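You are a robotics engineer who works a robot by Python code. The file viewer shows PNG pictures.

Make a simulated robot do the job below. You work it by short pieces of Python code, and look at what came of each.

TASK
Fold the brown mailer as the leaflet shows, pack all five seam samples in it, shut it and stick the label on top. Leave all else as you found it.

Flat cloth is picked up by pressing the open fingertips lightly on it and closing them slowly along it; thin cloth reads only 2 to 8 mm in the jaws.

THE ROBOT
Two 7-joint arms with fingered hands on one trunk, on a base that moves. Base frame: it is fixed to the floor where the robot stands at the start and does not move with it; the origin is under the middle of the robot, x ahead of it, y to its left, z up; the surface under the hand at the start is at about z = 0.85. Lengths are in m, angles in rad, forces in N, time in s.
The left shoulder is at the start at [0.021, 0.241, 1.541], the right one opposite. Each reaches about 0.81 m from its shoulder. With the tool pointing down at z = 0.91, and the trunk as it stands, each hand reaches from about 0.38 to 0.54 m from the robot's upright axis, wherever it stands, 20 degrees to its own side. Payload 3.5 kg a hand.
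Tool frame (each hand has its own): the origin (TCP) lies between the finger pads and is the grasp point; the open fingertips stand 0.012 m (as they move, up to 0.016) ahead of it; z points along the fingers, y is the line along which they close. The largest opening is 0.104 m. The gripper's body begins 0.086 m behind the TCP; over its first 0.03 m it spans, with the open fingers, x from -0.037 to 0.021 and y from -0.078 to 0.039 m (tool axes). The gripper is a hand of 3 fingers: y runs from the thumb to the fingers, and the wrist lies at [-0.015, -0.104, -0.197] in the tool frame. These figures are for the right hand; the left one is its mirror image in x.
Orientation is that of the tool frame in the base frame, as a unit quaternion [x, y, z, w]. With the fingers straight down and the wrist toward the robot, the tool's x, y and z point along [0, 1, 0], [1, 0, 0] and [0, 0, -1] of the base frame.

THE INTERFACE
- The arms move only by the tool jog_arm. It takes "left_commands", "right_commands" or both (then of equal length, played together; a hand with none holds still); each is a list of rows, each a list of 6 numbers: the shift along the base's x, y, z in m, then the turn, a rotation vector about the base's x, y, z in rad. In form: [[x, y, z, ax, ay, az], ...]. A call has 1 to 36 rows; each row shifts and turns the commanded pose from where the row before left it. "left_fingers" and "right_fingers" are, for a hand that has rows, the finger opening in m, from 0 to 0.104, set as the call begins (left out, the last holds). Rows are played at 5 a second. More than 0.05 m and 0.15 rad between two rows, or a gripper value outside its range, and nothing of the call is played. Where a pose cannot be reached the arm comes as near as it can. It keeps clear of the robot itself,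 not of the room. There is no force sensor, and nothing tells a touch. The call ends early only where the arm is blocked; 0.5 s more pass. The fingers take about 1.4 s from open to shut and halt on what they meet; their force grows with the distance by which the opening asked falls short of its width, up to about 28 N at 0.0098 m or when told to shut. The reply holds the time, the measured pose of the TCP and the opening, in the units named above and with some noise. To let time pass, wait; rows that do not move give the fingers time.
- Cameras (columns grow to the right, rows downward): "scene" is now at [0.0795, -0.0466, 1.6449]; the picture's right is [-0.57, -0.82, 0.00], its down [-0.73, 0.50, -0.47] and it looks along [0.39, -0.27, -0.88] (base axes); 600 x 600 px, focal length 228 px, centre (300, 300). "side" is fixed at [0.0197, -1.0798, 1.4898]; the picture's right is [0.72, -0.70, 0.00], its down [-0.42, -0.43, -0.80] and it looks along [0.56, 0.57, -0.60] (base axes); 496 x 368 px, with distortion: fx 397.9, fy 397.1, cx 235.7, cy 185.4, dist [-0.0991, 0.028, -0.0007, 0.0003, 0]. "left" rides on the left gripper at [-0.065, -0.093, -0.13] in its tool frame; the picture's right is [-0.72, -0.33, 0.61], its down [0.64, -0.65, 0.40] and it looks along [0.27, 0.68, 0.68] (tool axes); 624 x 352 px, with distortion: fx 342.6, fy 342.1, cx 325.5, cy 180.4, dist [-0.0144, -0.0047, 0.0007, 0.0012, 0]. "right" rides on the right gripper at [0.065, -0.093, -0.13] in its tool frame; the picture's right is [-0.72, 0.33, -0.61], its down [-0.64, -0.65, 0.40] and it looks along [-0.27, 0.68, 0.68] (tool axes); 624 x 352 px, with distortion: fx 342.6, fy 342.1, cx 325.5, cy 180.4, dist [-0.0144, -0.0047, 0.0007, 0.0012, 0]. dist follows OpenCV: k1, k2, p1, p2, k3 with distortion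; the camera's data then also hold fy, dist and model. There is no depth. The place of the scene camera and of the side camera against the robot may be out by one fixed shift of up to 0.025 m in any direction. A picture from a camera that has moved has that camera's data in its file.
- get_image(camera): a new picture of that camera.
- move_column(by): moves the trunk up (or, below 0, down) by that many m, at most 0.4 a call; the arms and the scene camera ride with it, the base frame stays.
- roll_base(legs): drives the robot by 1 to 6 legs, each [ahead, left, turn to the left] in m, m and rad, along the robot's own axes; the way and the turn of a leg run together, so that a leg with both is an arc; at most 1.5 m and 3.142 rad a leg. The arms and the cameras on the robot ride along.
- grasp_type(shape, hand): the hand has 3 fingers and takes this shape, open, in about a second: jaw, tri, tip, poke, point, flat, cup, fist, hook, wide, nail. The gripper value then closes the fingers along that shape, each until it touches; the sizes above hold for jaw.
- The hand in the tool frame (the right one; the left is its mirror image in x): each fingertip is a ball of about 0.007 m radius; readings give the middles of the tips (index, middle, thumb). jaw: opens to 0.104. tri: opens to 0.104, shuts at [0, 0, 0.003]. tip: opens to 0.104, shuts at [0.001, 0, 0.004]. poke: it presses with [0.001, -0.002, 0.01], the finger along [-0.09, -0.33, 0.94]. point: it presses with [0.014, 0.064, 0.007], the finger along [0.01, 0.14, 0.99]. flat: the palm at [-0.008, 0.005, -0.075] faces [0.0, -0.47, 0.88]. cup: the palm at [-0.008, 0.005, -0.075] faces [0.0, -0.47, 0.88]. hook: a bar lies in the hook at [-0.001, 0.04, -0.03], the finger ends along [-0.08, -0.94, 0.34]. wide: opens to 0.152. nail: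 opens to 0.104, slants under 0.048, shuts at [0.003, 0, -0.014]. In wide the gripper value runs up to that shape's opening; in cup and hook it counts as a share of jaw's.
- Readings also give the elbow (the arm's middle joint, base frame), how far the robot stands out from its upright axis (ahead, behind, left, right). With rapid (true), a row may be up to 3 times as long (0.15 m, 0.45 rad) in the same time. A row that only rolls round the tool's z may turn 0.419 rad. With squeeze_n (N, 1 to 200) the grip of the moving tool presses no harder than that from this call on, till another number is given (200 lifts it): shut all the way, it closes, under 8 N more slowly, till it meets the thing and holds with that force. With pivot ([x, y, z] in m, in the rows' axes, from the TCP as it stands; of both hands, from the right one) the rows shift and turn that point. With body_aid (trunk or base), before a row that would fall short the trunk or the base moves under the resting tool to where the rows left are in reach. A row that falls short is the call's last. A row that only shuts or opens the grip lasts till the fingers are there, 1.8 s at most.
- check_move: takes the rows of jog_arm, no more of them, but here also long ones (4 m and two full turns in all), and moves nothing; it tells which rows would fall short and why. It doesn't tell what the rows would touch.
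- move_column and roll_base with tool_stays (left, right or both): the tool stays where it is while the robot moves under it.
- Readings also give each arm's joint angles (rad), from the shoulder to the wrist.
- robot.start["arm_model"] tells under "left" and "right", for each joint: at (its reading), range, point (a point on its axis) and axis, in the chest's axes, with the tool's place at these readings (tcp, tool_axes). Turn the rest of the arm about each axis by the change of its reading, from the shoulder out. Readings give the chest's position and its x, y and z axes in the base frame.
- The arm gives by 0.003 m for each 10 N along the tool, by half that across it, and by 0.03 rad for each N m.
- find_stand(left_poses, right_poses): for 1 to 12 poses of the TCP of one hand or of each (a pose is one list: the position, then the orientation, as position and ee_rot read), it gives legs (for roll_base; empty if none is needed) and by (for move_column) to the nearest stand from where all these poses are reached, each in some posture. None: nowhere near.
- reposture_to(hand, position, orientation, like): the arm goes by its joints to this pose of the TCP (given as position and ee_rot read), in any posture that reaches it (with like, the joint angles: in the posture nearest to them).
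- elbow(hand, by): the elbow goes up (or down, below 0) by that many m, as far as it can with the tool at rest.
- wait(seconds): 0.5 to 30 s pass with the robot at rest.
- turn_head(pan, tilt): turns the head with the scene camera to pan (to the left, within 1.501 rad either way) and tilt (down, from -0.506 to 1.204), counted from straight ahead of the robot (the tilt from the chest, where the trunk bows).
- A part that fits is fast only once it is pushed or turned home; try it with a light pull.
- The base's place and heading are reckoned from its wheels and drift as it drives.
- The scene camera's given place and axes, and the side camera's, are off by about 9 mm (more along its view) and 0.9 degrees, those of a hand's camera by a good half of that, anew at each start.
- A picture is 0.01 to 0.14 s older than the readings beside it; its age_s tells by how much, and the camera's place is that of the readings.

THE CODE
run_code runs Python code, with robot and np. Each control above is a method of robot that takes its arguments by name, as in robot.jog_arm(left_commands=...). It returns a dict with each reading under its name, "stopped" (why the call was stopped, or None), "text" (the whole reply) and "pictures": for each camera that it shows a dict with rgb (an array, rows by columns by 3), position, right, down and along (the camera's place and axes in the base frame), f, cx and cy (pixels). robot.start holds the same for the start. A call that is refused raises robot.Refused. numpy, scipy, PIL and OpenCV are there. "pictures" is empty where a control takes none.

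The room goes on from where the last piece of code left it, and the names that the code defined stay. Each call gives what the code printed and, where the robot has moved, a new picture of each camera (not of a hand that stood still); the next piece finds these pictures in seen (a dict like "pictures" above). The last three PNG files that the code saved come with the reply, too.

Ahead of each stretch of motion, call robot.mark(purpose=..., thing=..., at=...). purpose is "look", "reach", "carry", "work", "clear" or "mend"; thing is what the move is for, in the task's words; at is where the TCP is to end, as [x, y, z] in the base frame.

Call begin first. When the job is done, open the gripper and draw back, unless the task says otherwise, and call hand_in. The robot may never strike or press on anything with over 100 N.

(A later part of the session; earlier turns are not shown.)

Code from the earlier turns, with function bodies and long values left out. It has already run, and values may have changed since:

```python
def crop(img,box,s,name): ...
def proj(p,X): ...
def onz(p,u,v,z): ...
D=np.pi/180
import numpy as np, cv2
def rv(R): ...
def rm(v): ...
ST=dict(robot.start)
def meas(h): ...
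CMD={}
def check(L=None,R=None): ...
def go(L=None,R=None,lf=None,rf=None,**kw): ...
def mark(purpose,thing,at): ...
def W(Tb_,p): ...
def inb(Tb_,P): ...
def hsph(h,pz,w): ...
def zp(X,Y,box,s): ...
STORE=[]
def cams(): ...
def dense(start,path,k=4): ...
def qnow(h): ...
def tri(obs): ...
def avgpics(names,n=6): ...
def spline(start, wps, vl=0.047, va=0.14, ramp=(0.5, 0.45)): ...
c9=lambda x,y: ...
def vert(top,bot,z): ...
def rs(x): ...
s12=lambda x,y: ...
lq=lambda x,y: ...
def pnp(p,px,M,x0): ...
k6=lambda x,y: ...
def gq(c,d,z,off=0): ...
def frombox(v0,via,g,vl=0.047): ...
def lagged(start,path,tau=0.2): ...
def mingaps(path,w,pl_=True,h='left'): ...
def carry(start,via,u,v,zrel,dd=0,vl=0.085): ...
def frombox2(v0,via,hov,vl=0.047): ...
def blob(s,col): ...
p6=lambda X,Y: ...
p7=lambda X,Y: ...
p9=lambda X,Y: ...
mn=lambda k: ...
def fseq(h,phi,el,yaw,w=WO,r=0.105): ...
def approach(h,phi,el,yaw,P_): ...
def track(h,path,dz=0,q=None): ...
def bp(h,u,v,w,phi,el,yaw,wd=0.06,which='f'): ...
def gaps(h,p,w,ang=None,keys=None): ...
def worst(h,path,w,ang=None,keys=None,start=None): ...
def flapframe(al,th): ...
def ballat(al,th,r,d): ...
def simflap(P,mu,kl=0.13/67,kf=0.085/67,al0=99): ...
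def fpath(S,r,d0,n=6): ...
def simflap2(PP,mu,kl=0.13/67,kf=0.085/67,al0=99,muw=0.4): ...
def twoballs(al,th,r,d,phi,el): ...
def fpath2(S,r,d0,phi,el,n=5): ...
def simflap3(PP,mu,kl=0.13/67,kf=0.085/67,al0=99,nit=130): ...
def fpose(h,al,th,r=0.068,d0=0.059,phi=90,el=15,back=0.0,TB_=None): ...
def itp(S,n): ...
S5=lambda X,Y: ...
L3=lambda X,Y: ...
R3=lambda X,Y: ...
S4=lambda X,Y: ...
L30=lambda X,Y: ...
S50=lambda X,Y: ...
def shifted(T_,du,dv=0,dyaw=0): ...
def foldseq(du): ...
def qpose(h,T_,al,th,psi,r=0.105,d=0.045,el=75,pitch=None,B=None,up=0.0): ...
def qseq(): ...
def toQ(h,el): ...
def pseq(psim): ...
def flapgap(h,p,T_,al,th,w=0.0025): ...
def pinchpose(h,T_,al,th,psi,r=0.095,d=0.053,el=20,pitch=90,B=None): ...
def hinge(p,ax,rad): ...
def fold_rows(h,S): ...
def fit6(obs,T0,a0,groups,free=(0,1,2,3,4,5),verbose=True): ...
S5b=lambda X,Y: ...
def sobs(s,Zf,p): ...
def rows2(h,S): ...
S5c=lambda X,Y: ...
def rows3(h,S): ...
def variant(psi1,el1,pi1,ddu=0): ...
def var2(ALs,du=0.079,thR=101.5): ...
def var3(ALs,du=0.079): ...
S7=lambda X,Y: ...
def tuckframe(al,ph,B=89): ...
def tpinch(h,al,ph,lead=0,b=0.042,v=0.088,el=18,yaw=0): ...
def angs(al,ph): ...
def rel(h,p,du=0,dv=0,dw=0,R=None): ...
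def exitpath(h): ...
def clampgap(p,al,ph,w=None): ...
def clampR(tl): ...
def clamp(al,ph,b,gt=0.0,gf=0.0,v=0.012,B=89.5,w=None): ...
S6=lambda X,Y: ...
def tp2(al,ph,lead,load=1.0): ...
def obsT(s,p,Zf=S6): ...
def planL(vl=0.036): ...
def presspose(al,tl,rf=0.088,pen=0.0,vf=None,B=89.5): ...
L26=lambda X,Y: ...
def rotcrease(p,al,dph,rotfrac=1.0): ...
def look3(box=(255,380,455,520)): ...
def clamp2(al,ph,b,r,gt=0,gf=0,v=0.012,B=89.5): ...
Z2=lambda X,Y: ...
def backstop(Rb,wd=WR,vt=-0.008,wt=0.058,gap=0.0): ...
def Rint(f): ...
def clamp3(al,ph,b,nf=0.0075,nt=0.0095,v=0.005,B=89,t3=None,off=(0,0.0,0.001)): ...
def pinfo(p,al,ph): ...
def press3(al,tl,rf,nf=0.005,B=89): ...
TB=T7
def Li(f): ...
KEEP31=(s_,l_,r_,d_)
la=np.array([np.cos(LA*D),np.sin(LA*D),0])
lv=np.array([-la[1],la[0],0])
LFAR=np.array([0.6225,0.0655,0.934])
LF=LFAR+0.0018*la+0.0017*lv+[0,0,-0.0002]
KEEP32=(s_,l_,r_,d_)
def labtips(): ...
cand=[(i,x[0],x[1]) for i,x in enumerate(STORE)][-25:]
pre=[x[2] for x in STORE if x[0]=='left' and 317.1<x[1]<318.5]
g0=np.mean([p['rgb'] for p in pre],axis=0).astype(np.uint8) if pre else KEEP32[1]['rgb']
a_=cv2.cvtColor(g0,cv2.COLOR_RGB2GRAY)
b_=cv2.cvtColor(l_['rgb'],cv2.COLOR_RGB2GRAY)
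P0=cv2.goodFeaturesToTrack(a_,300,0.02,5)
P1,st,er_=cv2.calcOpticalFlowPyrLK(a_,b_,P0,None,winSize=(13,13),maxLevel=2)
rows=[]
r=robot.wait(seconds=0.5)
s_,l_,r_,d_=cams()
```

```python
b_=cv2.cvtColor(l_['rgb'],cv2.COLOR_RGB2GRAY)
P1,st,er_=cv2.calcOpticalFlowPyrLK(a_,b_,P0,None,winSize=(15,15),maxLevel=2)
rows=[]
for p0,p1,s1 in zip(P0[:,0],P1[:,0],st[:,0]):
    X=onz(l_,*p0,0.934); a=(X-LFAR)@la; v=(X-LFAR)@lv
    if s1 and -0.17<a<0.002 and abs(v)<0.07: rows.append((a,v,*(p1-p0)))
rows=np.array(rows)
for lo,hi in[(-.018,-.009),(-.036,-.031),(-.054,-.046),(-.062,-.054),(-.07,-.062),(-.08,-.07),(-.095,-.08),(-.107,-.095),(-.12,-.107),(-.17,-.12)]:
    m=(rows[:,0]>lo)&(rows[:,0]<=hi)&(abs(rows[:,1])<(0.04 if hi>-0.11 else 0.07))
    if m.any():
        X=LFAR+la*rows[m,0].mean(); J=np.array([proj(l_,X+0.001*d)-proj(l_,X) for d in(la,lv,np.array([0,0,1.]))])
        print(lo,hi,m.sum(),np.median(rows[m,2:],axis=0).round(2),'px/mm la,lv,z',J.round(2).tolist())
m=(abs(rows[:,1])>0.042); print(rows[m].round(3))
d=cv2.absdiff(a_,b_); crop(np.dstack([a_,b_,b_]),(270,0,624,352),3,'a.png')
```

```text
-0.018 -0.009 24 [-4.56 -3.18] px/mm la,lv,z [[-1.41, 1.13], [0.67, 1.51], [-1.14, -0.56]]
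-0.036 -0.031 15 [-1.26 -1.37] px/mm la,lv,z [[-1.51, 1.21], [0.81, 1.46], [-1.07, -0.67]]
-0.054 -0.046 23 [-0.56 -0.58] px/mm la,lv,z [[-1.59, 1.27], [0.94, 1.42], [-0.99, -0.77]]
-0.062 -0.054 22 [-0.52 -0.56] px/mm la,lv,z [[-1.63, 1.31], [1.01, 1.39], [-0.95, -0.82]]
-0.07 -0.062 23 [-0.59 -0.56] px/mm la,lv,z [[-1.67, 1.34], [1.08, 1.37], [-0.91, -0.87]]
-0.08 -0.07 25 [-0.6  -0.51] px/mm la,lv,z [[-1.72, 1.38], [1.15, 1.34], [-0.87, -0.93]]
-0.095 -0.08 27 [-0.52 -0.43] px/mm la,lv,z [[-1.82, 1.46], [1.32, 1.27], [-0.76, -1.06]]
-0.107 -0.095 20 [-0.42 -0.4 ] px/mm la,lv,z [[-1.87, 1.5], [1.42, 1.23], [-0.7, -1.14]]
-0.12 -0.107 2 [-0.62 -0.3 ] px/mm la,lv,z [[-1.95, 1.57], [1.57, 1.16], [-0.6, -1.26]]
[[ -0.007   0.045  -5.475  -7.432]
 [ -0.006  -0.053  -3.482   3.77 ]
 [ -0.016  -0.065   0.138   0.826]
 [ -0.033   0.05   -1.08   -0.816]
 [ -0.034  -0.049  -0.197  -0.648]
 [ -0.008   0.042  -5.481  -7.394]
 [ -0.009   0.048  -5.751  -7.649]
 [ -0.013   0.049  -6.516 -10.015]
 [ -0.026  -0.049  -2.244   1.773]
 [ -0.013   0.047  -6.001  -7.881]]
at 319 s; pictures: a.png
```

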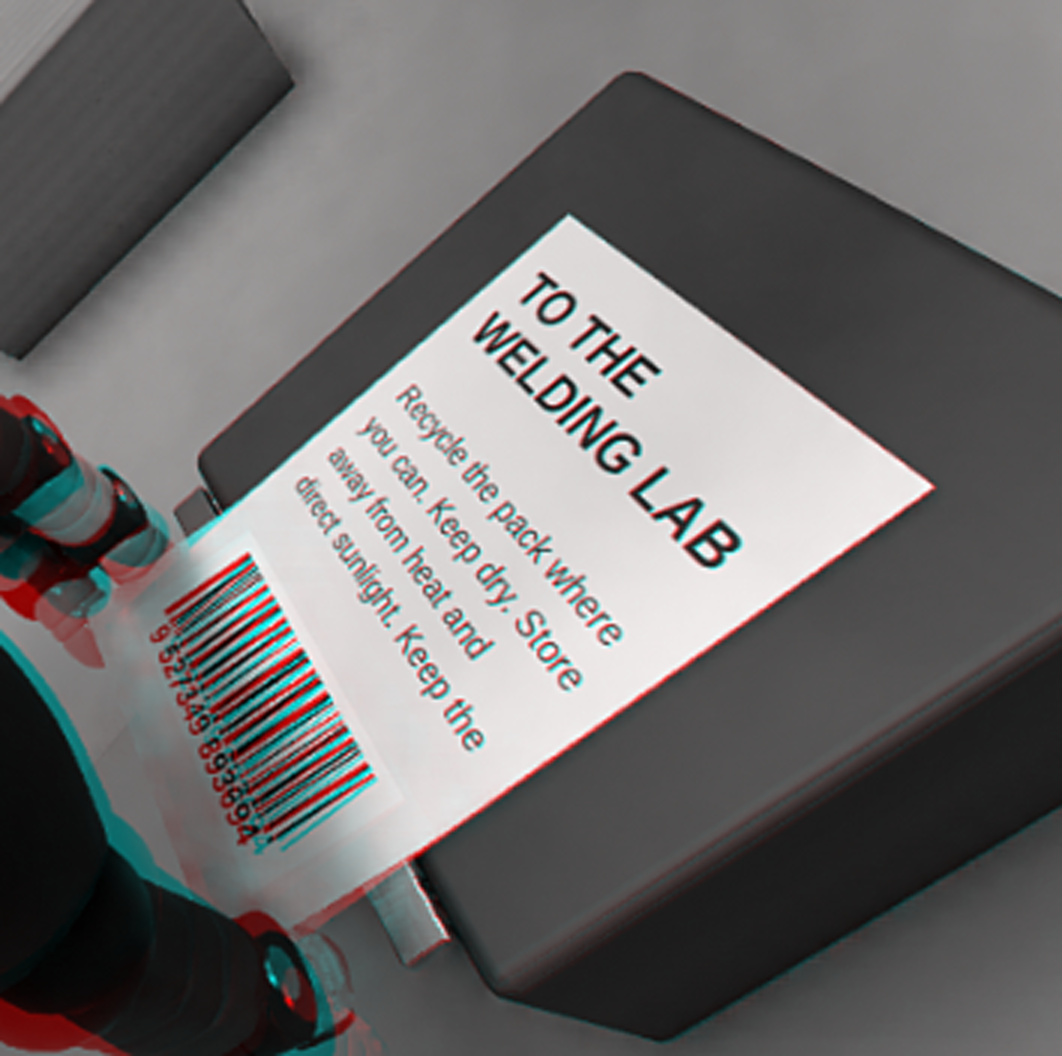

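```python
mark('reach','label',CMD['left'][0]); print(go(L=[CMD['left']],lf=0.060,squeeze_n=5))
labtips()
avgpics(['left','right','scene'],3); s_,l_,r_,d_=cams()
crop(l_['rgb'],(270,140,410,352),6,'a.png'); crop(r_['rgb'],(270,85,340,165),13,'b.png'); crop(s_['rgb'],(105,370,215,470),10,'c.png')
```

```text
l P [0.6168 0.0704 0.9349] err mm [-0.4  1.  -1.4] rot [ 0.009 -0.006  0.006] w 0.0590 q [ 1.52  0.92 -1.84  1.19  2.35 -1.12 -1.61] 
    tips [[-0.0056, 0.0375, 0.0044], [0.0115, 0.038, 0.0037], [0.0001, -0.0348, 0.0027]]
 t 320.1 chest z 1.2663 stopped None {"left joints allow a turn about the tool's z of": [1.745, -0.873]}
True
[-0.014, -0.0361, -0.003]
[0.0031, -0.0365, -0.0023]
[-0.0087, 0.0362, -0.0019]
at 320 s; pictures: scene, left, side, a.png, b.png, c.png
```

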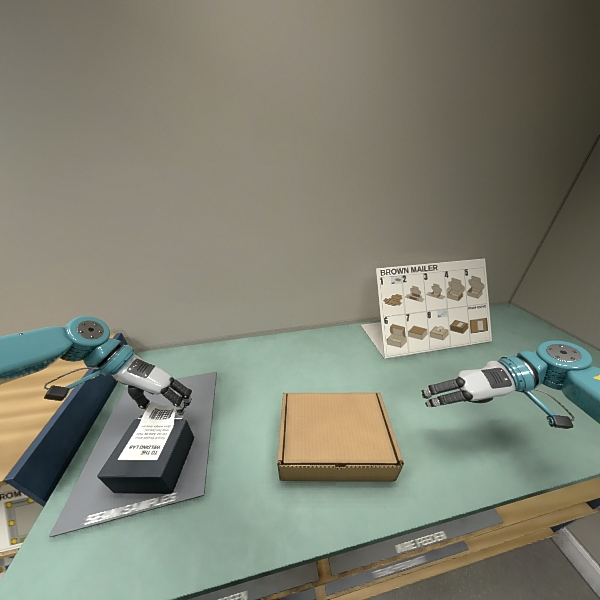

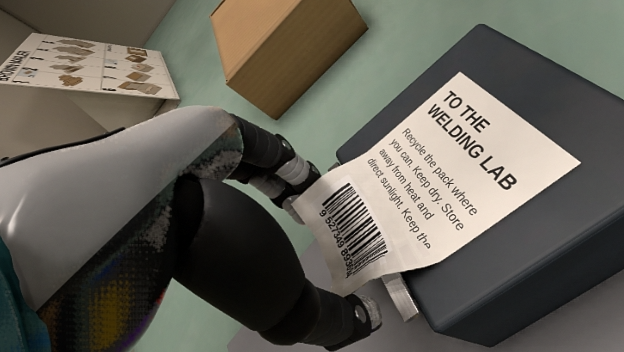

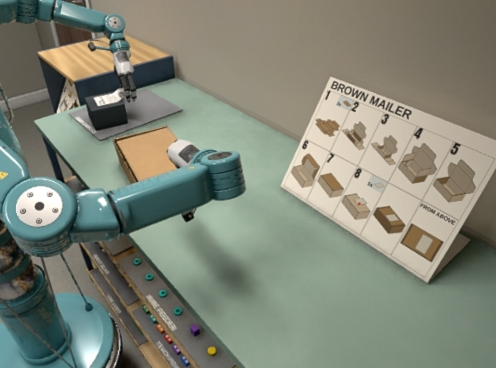

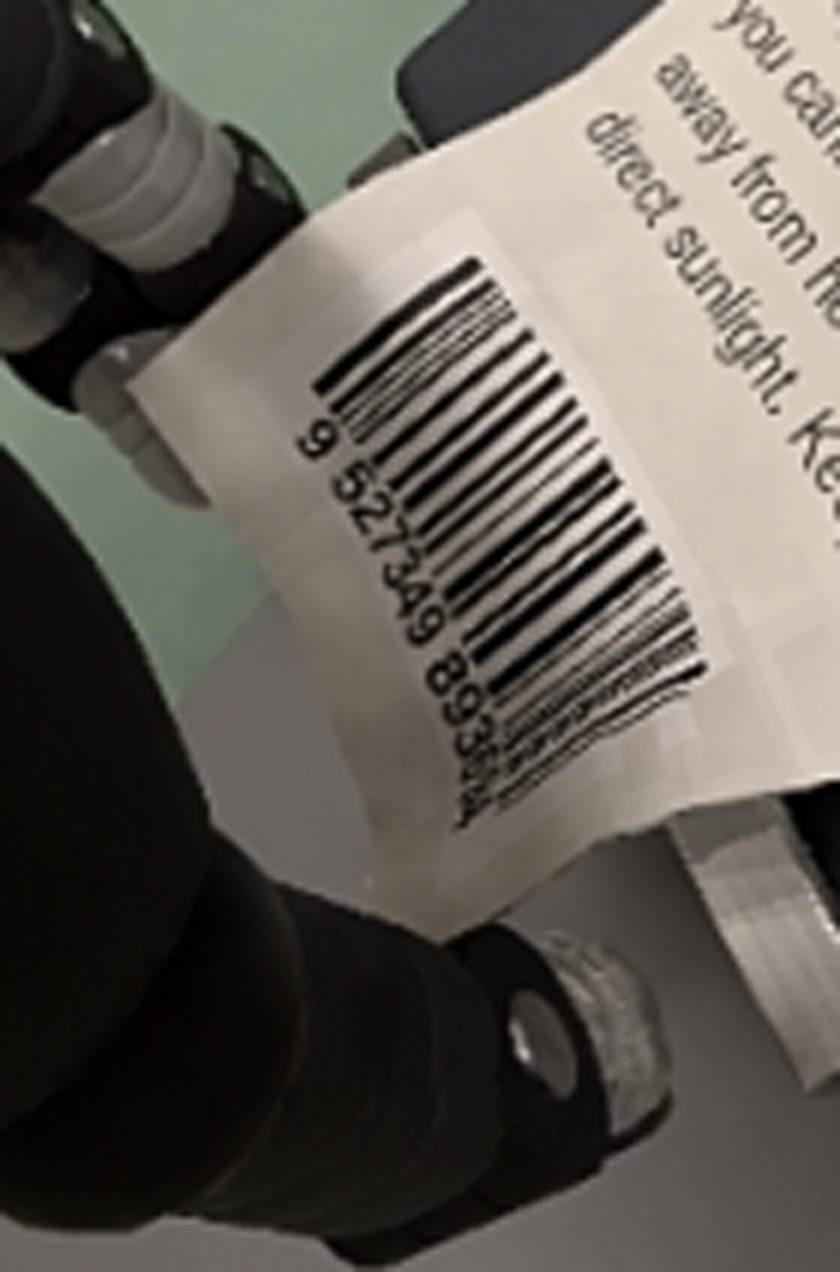

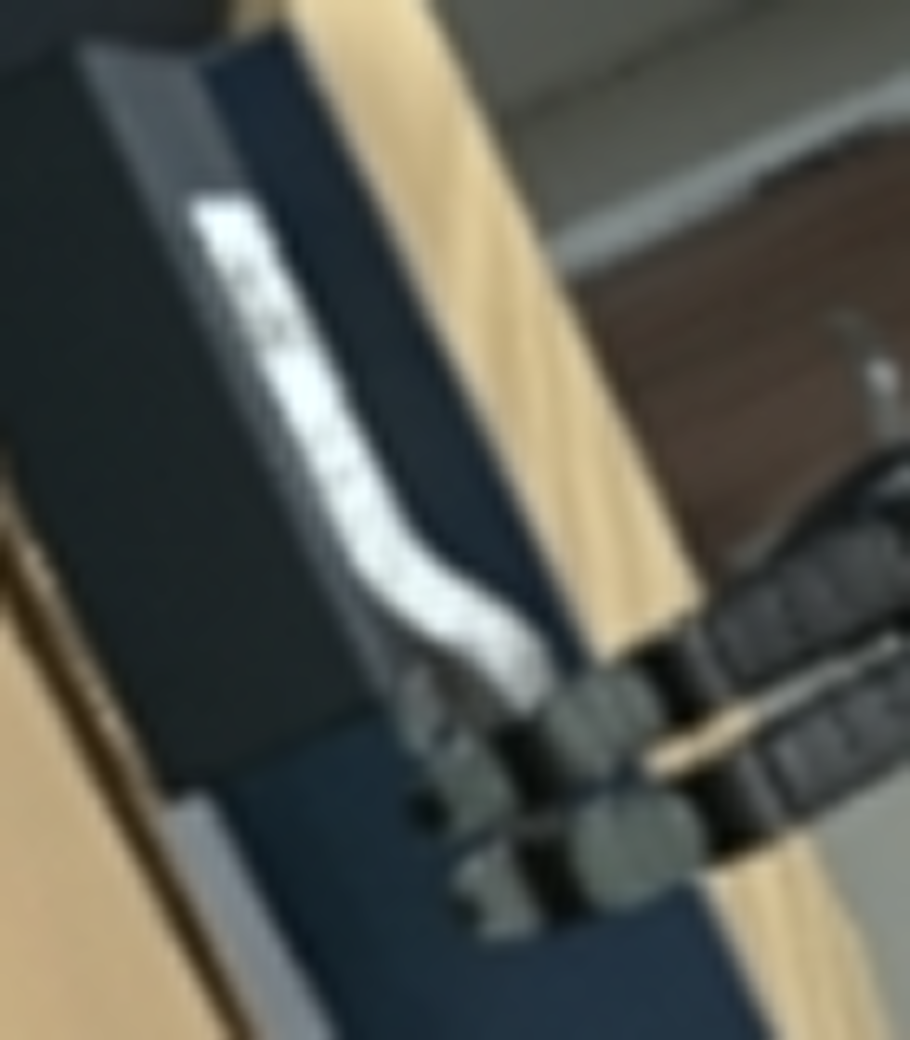

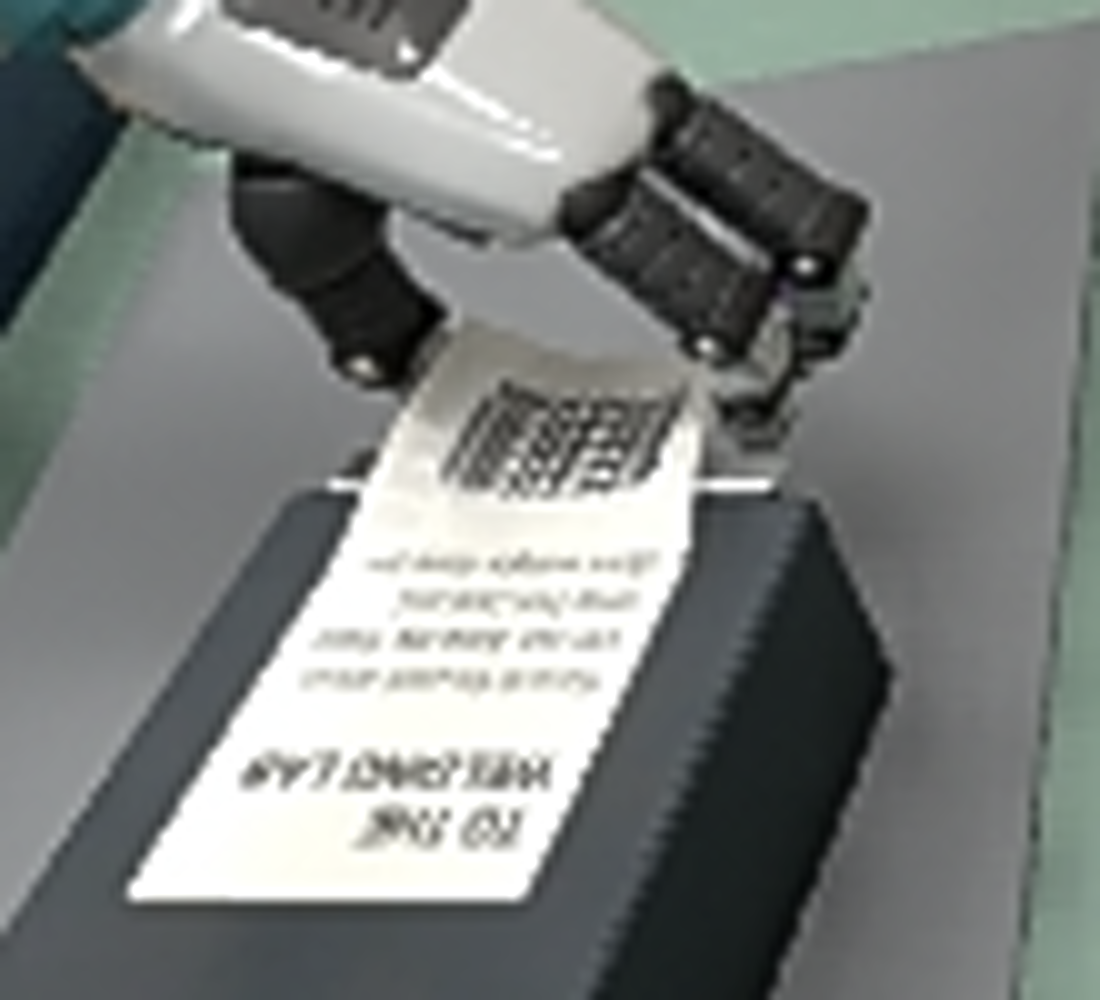

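```python
UP=np.array([0,0,1.])
def Rlab(be,ga,a=None):
    a=la if a is None else a; v=np.array([-a[1],a[0],0]); y=np.cos(be*D)*a-np.sin(be*D)*UP; e=np.sin(be*D)*a+np.cos(be*D)*UP
    z=-np.cos(ga*D)*e-np.sin(ga*D)*v; return np.column_stack([np.cross(y,z),y,z])
CP=np.array([0,0,0.004])
def pinchpose(P,R): return (np.array(P)-R@CP,R)
L0=CMD['left']; q0=qnow('left'); out=[]
for be in(35,45,55,65):
  for ga in(20,35,50,65):
    R=Rlab(be,ga); g=pinchpose(LF-0.013*la+0.004*UP,R); pre=(g[0]-0.04*R[:,2],R)
    top=(g[0]-0.035*la+0.125*UP,R); Rb_=Rlab(be,ga,TB[:3,0]); hov=pinchpose(W(TB,[0.0,-0.02,0.18]),Rb_); end=pinchpose(W(TB,[0.037,-0.02,0.078+0.02]),Rb_); out_=(end[0]+TB[:3,0]*0.03+0.0*UP,Rb_)
    path=dense(L0,[(L0[0]+0.035*UP,L0[1]),pre,g,top,hov,end,out_],6); Q,e,m=track('left',path)
    S=hsph('left',end,0.002); Sb=np.array([inb(TB,s[:3]) for s in S]); ins=(Sb[:,0]<0.08+S[:,3])&(abs(Sb[:,1])<0.12+S[:,3])
    low=(Sb[ins,2]-S[ins,3]).min()-0.078
    gd=gaps('left',g,0.036)['disp']
    print(be,ga,'e',round(e,4),'m',m.min().round(2),'rot',round(np.degrees(np.linalg.norm(rv(R@L0[1].T)))),'low',round(low,4),'disp',round(gd,3),Q[17].round(2),Q[-1].round(2))
```

```text
35 20 e 0.0001 m 0.15 rot 102 low 0.005 disp 0.014 [ 0.84  0.66 -0.44  1.26  1.06 -1.7   0.37] [ 1.23 -0.25 -0.83  0.61  0.83 -1.42  0.84]
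35 35 e 0.0001 m 0.26 rot 109 low 0.0017 disp 0.013 [ 0.75  0.68 -0.3   1.2   1.21 -1.64  0.4 ] [ 1.03 -0.12 -0.7   0.94  0.81 -1.39  0.99]
35 50 e 0.0001 m 0.33 rot 117 low -0.0018 disp 0.013 [ 0.66  0.69 -0.19  1.15  1.37 -1.56  0.43] [ 0.88 -0.   -0.67  1.14  0.9  -1.23  1.12]
35 65 e 0.0001 m 0.31 rot 126 low -0.0066 disp 0.013 [ 0.55  0.67 -0.08  1.11  1.52 -1.49  0.46] [ 0.73  0.05 -0.63  1.27  0.95 -1.04  1.2 ]
45 20 e 0.0168 m 0.0 rot 107 low 0.001 disp 0.017 [ 1.01  0.61 -0.62  0.99  1.14 -1.76  0.34] [ 1.4  -0.4  -0.65  0.12  0.81 -1.39  0.65]
45 35 e 0.0001 m 0.19 rot 114 low -0.0018 disp 0.017 [ 0.91  0.63 -0.43  0.96  1.21 -1.74  0.4 ] [ 1.19 -0.21 -0.67  0.56  0.94 -1.4   0.88]
45 50 e 0.0001 m 0.26 rot 123 low -0.0056 disp 0.017 [ 0.79  0.62 -0.22  0.96  1.28 -1.71  0.46] [ 0.97 -0.06 -0.64  0.93  0.99 -1.32  1.1 ]
45 65 e 0.0001 m 0.28 rot 132 low -0.0122 disp 0.016 [ 0.65  0.63 -0.08  0.99  1.41 -1.63  0.55] [ 0.81  0.03 -0.63  1.15  1.04 -1.14  1.25]
55 20 e 0.0403 m 0.03 rot 112 low -0.0031 disp 0.016 [ 1.14  0.4  -0.41  0.57  0.79 -1.9   0.15] [ 1.33 -0.34 -0.66  0.25  0.86 -1.54  0.73]
55 35 e 0.0169 m 0.03 rot 120 low -0.007 disp 0.014 [ 1.07  0.46 -0.29  0.6   0.93 -1.88  0.28] [ 1.36 -0.33 -0.52  0.1   0.92 -1.39  0.74]
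55 50 e 0.0078 m 0.17 rot 129 low -0.0117 disp 0.013 [ 0.95  0.55 -0.24  0.7   1.16 -1.82  0.45] [ 1.09 -0.15 -0.57  0.62  1.04 -1.39  1.03]
55 65 e 0.0016 m 0.16 rot 139 low -0.0171 disp 0.011 [ 0.78  0.6  -0.13  0.83  1.34 -1.73  0.61] [ 0.88 -0.01 -0.61  1.    1.11 -1.24  1.29]
65 20 e 0.9799 m 0.0 rot 117 low -0.0108 disp 0.012 [ 1.32  0.31 -0.56  0.17  0.8  -1.86  0.06] [-1.15  2.57  2.57  0.03  2.86 -2.01 -3.  ]
65 35 e 0.0399 m 0.0 rot 126 low -0.0136 disp 0.01 [ 1.22  0.42 -0.45  0.32  0.95 -1.89  0.25] [ 1.26 -0.26 -0.6   0.3   1.01 -1.56  0.89]
65 50 e 1.0537 m 0.0 rot 135 low -0.0171 disp 0.008 [ 1.25  0.44 -0.32  0.11  0.97 -1.8   0.28] [-1.15  2.57  1.22  0.03  2.26 -2.01 -3.  ]
65 65 e 0.0166 m 0.15 rot 145 low -0.0211 disp 0.007 [ 0.93  0.54 -0.12  0.58  1.18 -1.84  0.62] [ 0.96 -0.07 -0.56  0.79  1.16 -1.34  1.29]
at 320 s; pictures: none, as the robot has not moved
```

```python
BE,GA=40,32
RG=Rlab(BE,GA); gP=pinchpose(LF-0.013*la+0.004*UP,RG); preP=(gP[0]-0.045*RG[:,2],RG)
L0=CMD['left']
def Li(f): return rm(f*rv(RG@L0[1].T))@L0[1]
Lp=[(L0[0]+0.008*UP+0.003*la,L0[1])]; Lp+=spline(Lp[0],[(L0[0]+0.034*UP+0.012*la,Li(0.06)),(L0[0]+0.05*UP+0.022*la+0.008*lv,Li(0.5)),preP],ramp=(0.7,0.45),va=0.145)
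print(len(Lp),check(L=Lp)); Q,e,m=track('left',Lp); print(Q[-1].round(2),e,m.round(2))
print([ {k:int(v*1000) for k,v in gaps('left',p,0.09,keys=('B',)).items() if k!='B'} for p in Lp]); print(gaps('left',preP,0.104,keys=('B',)))
print(min((hsph('left',p,0.1)[:,2]-hsph('left',p,0.1)[:,3]).min() for p in Lp))
```

```text
check(16 rows/1): every row is in reach
16 True
[ 1.03  0.63 -0.43  0.88  1.16 -1.74  0.29] 4.5091424706118316e-05 [1.58 1.03 1.   0.84 0.67 0.27 1.45]
[{'disp': 10, 'lab': 6}, {'disp': 33, 'lab': 26}, {'disp': 39, 'lab': 32}, {'disp': 42, 'lab': 36}, {'disp': 45, 'lab': 39}, {'disp': 49, 'lab': 42}, {'disp': 52, 'lab': 44}, {'disp': 55, 'lab': 46}, {'disp': 58, 'lab': 47}, {'disp': 60, 'lab': 47}, {'disp': 62, 'lab': 46}, {'disp': 63, 'lab': 44}, {'disp': 64, 'lab': 40}, {'disp': 64, 'lab': 36}, {'disp': 63, 'lab': 33}, {'disp': 62, 'lab': 31}]
{'B': np.float64(0.2853378456636517), 'disp': np.float64(0.06690045556443047), 'lab': np.float64(0.03742148672936376)}
0.9192024701704486
at 320 s; pictures: scene, side
```

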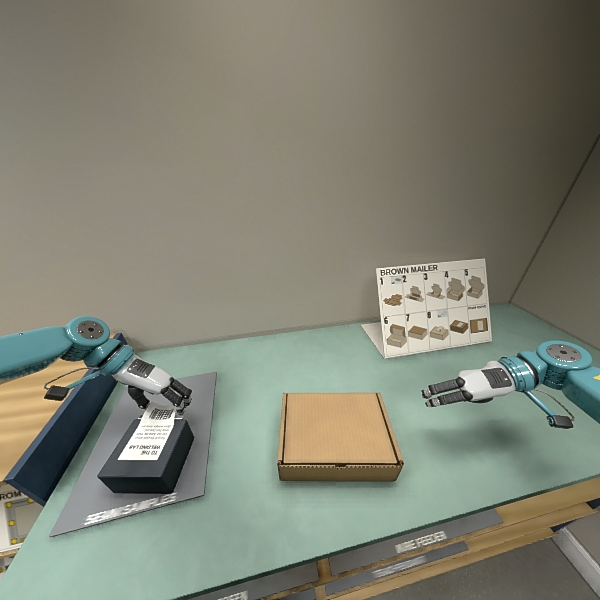

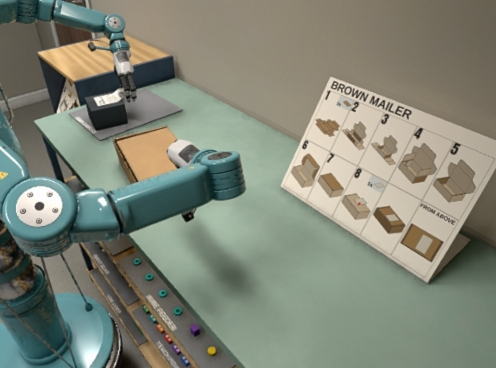

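```python
Lp=[L0]+Lp
mark('mend','label (new grip, flat on its free end)',gP[0]); print(go(L=Lp,lf=0.096))
avgpics(['left','right','scene'],3); s_,l_,r_,d_=cams(); KEEP34=(s_,l_,r_,d_)
crop(l_['rgb'],(0,0,624,352),2,'a.png'); crop(r_['rgb'],(270,85,350,185),11,'b.png'); crop(s_['rgb'],(105,350,235,470),9,'c.png')
```

```text
l P [0.6445 0.0857 0.9687] err mm [-0.6 -2.  -0.9] rot [ 0.005  0.009 -0.001] w 0.0954 q [ 1.64  0.79 -2.05  0.88  2.36 -1.21  0.19] 
    tips [[-0.006, 0.0547, 0.0041], [0.0111, 0.0553, 0.004], [0.0002, -0.0562, 0.0027]]
 t 324.6 chest z 1.2663 stopped None {"left joints allow a turn about the tool's z of": [0.524, -1.047]}
True
at 325 s; pictures: scene, left, side, a.png, b.png, c.png
```

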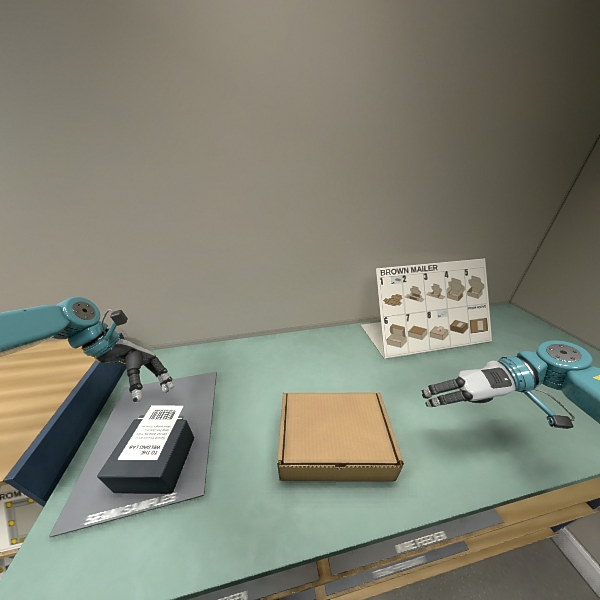

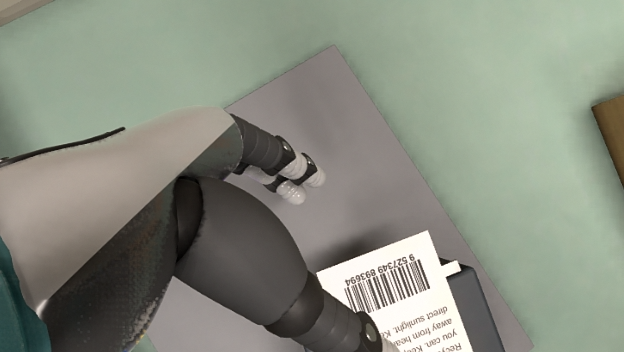

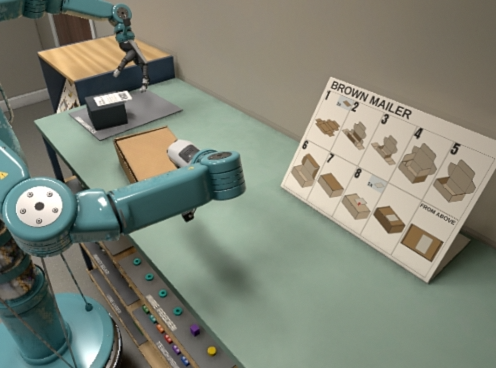

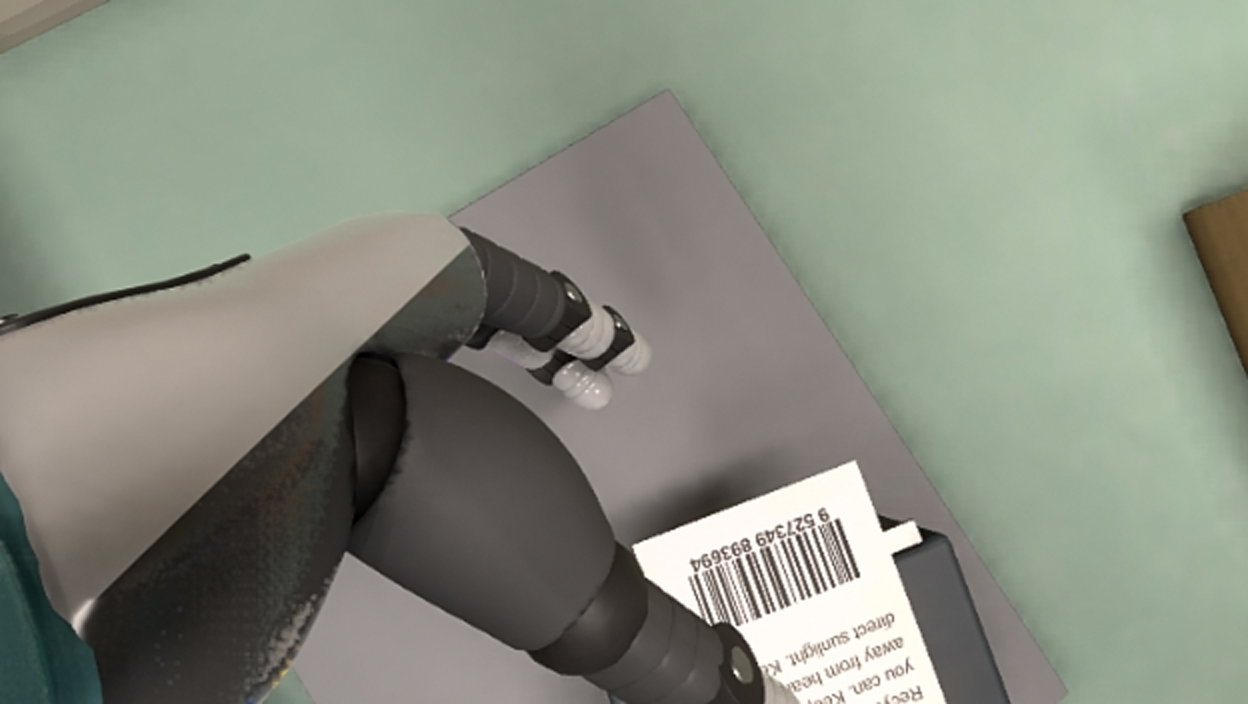

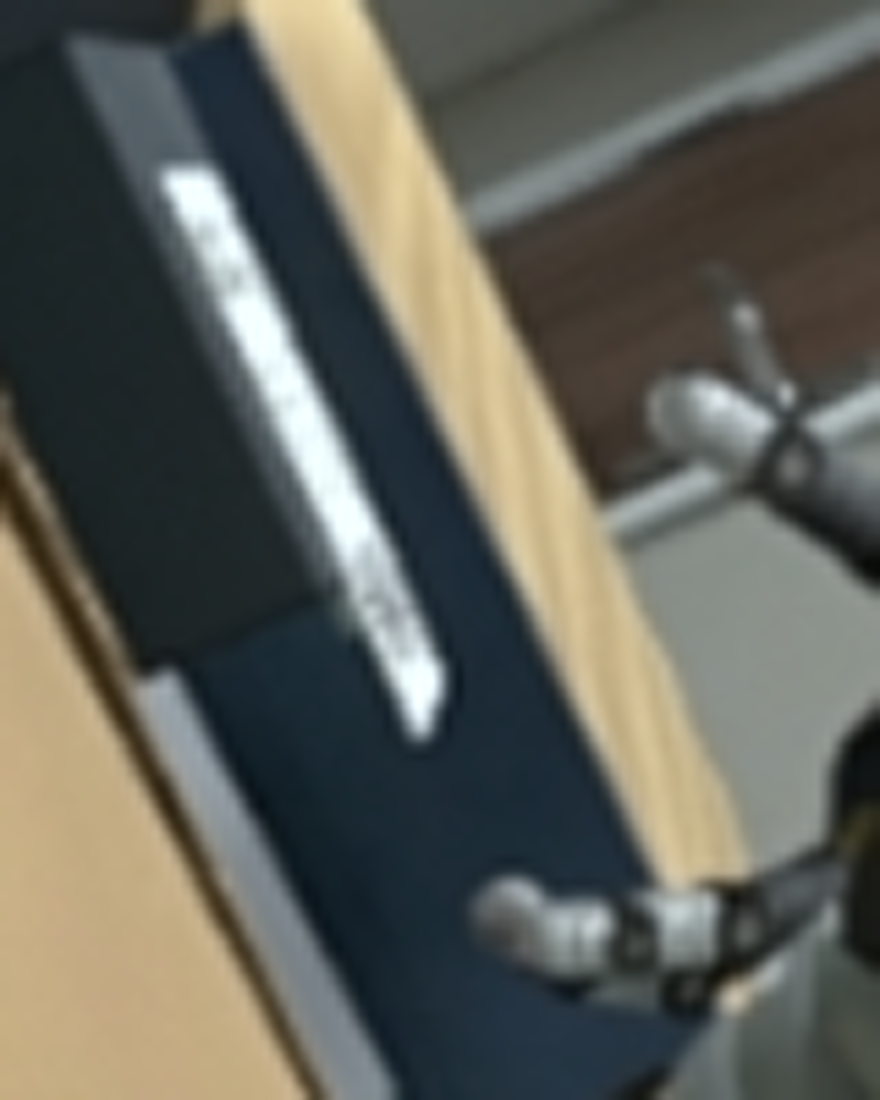

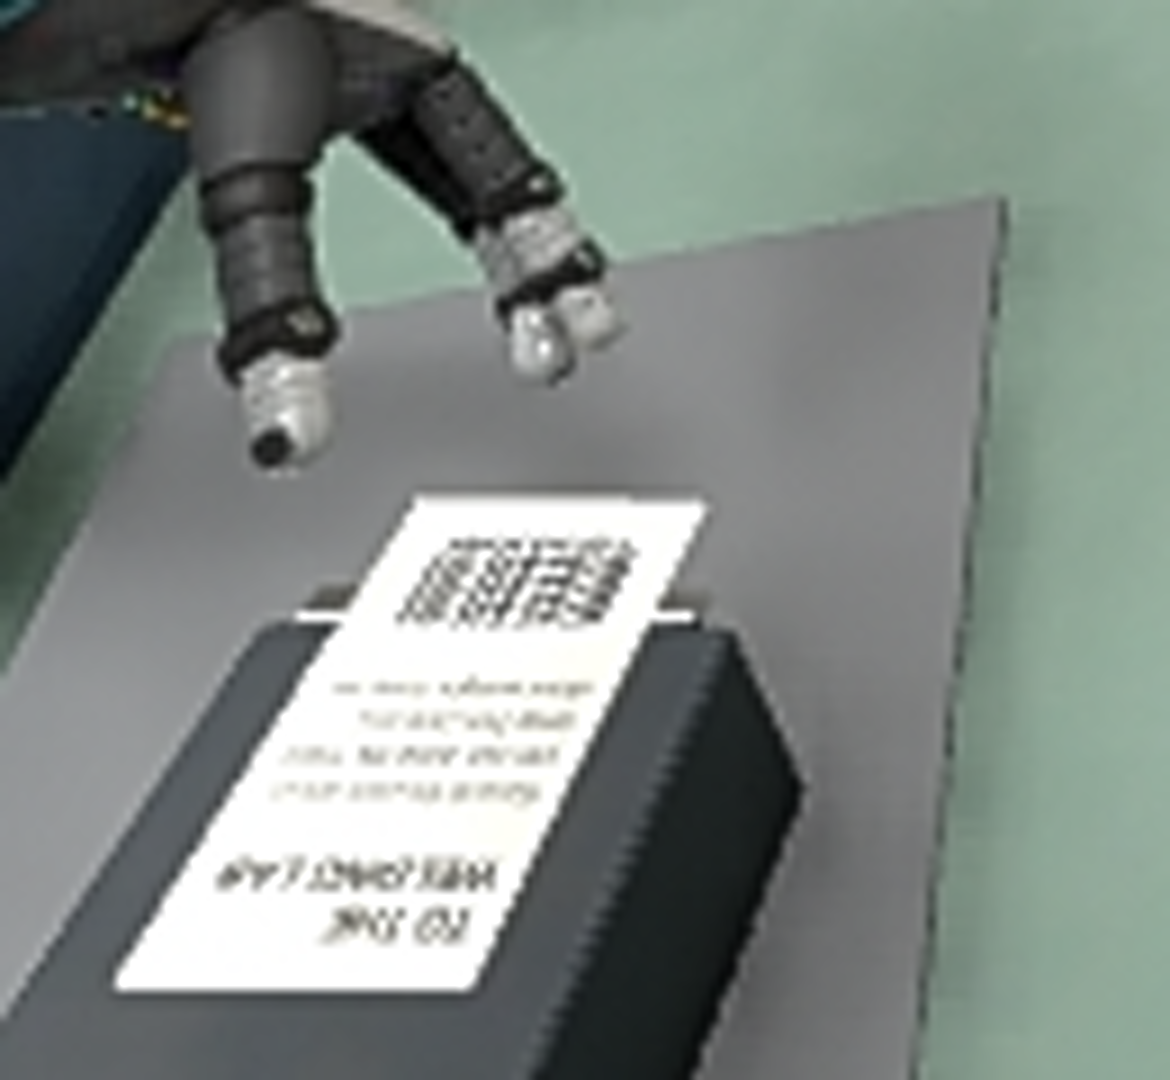

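```python
mark('mend','label (new grip, flat on its free end)',gP[0])
r=robot.grasp_type(shape='tip',hand='left'); ST.update({k:v for k,v in r.items() if k!='pictures'})
print(r['left_fingertips'],r['left_width'],r['left_position'],r['stopped'])
avgpics(['left','right','scene'],3); s_,l_,r_,d_=cams(); KEEP35=(s_,l_,r_,d_)
for nm,px in[('FL',(633,546)),('FR',(856,461)),('barR',(914,521))]:
    X=onz(l_,*Z2(*px),0.934); print(nm,X.round(4),[round(float((X-LF)@a),4) for a in(la,lv)])
print(tri([(l_,Z2(633,546)),(KEEP31[1],Z2(776,663))]),tri([(l_,Z2(856,461)),(KEEP31[1],Z2(673,445))]))
crop(l_['rgb'],(0,0,624,352),2,'a.png'); crop(r_['rgb'],(270,85,370,205),9,'b.png'); crop(s_['rgb'],(105,350,235,470),9,'c.png')
```

```text
[[-0.0003, 0.0568, 0.0035], [0.0089, -0.0027, -0.0421], [-0.0001, -0.0595, 0.0025]] 0.096 [0.6446, 0.0856, 0.9689] None
FL [0.6353 0.1009 0.934 ] [0.0006, 0.0359]
FR [0.614  0.0285 0.934 ] [0.0004, -0.0396]
barR [0.5877 0.0247 0.934 ] [-0.0238, -0.0506]
(array([0.63441269, 0.10077617, 0.93048225]), [np.float64(0.00036815847385677293), np.float64(0.00036815847385688976)]) (array([0.61291848, 0.02736514, 0.931573  ]), [np.float64(0.000524680010043057), np.float64(0.0005246800100429285)])
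at 327 s; pictures: scene, side, a.png, b.png, c.png
```

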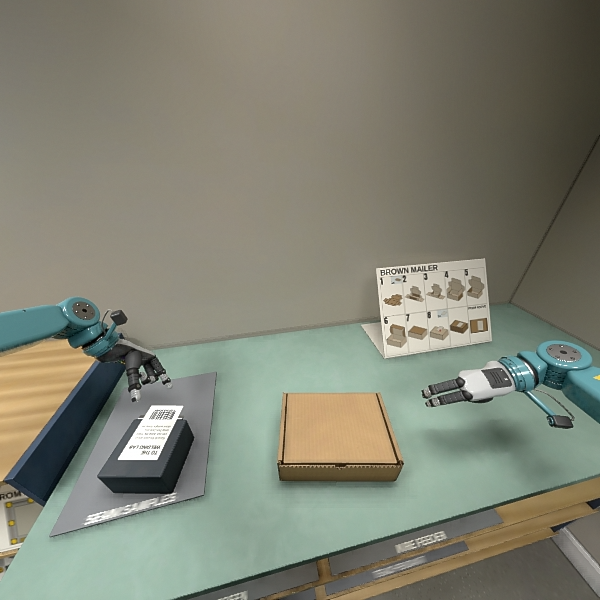

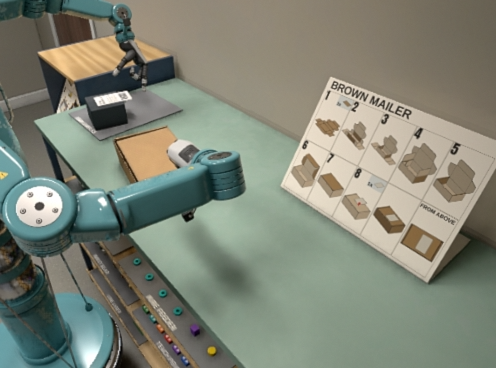

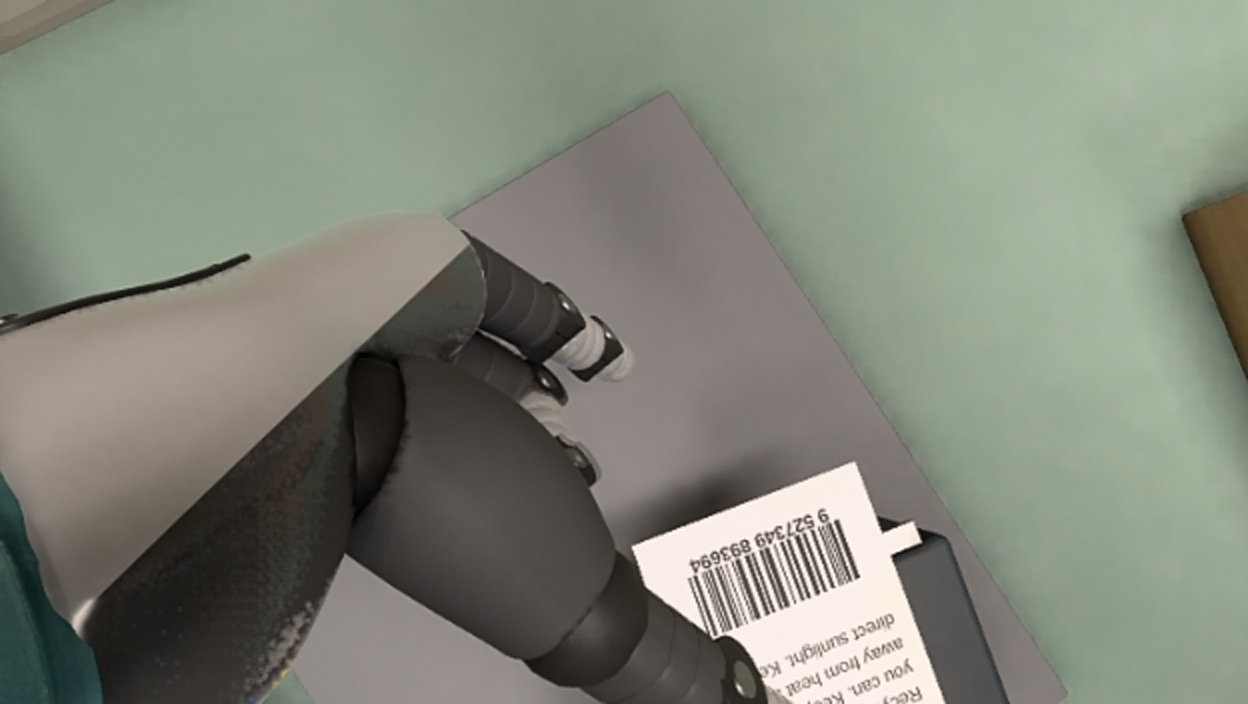

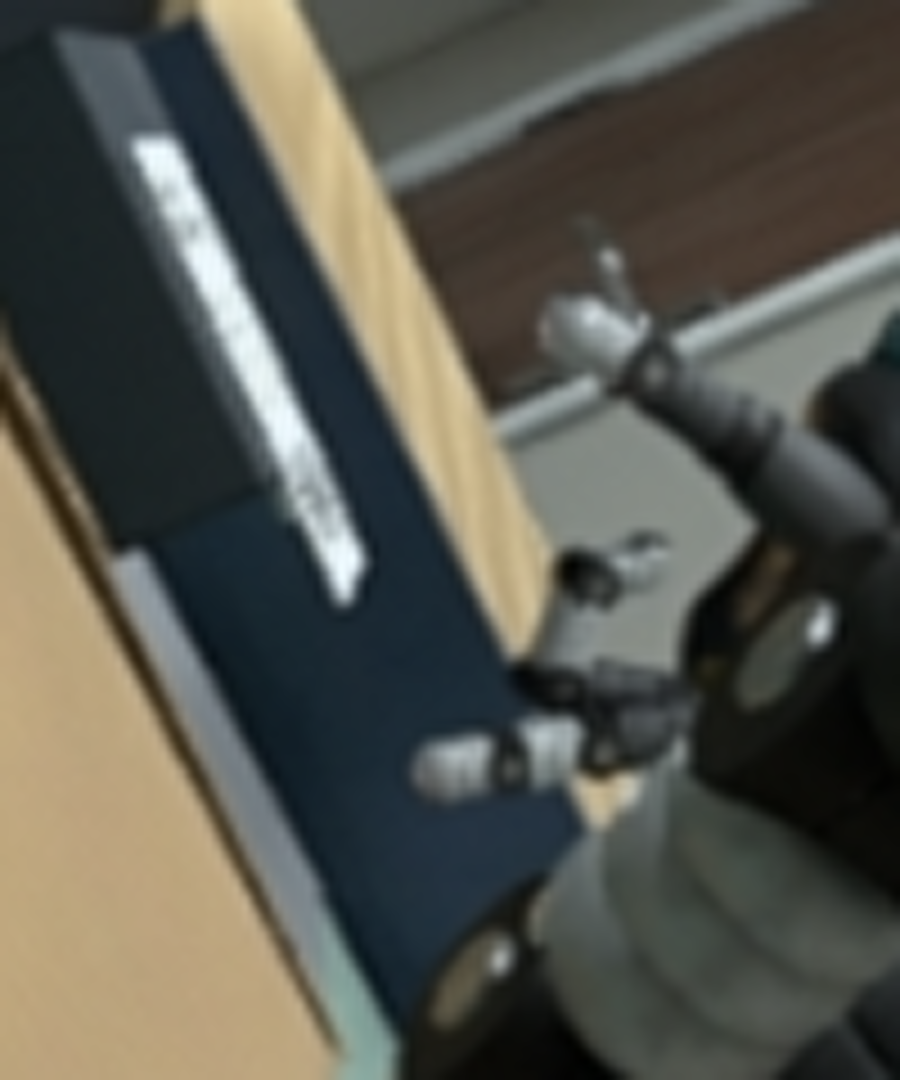

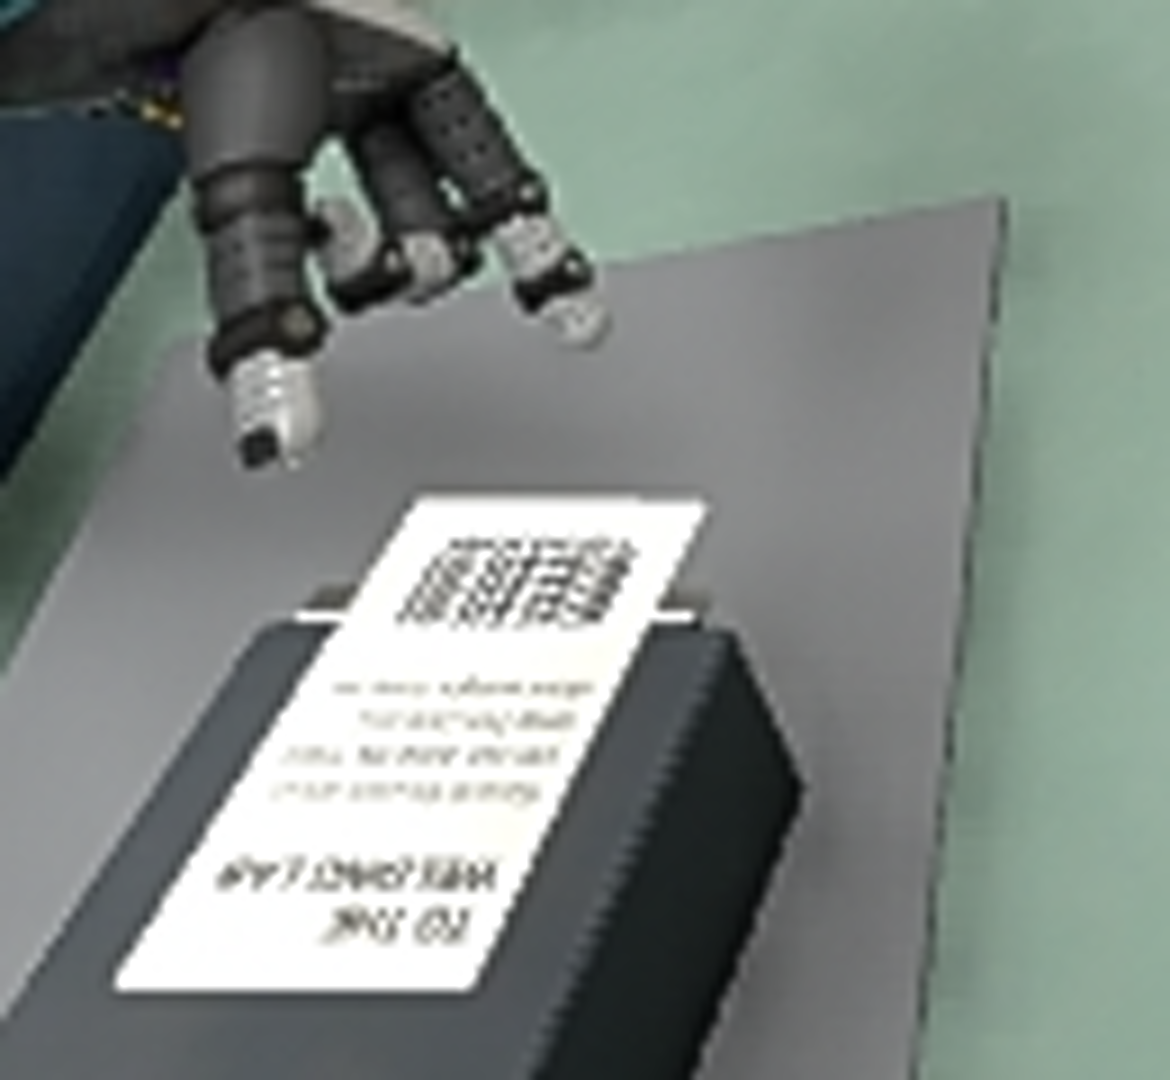

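```python
X,e=tri([(l_,Z2(583,465)),(s_,zp(355,285,(105,350),9)),(r_,zp(585,575,(270,85),9))]); P_,R_=meas('left'); print('knuckle',(R_.T@(X-P_)).round(4),np.round(e,4))
LF=LF-0.0008*la-0.001*lv; LF[2]=0.9335
BE,GA=37,22
RG=Rlab(BE,GA); P0_=LF-0.013*la+0.003*UP; gP=pinchpose(P0_,RG)
L0=CMD['left']
Lp=spline(L0,[(gP[0]-0.018*RG[:,2]+0.002*RG[:,1],RG),gP],vl=0.014,va=0.08,ramp=(0.6,0.45))
Rb_=Rlab(BE,GA,TB[:3,0]); top=(gP[0]-0.035*la+0.125*UP,RG); hov=pinchpose(W(TB,[0.0,-0.02,0.19]),Rb_); end=pinchpose(W(TB,[0.037,-0.02,0.078+0.025]),Rb_); out_=(end[0]+TB[:3,0]*0.03,Rb_)
full=Lp+dense(gP,[top],4)+dense(top,[hov],10)+dense(hov,[end],3)+[out_]
print(len(Lp),check(L=full))
```

```text
knuckle [ 0.0056 -0.0003 -0.0321] [0.0045 0.0054 0.0016]
check(24 rows/1): every row is in reach
6 True
at 329 s; pictures: scene, side
```

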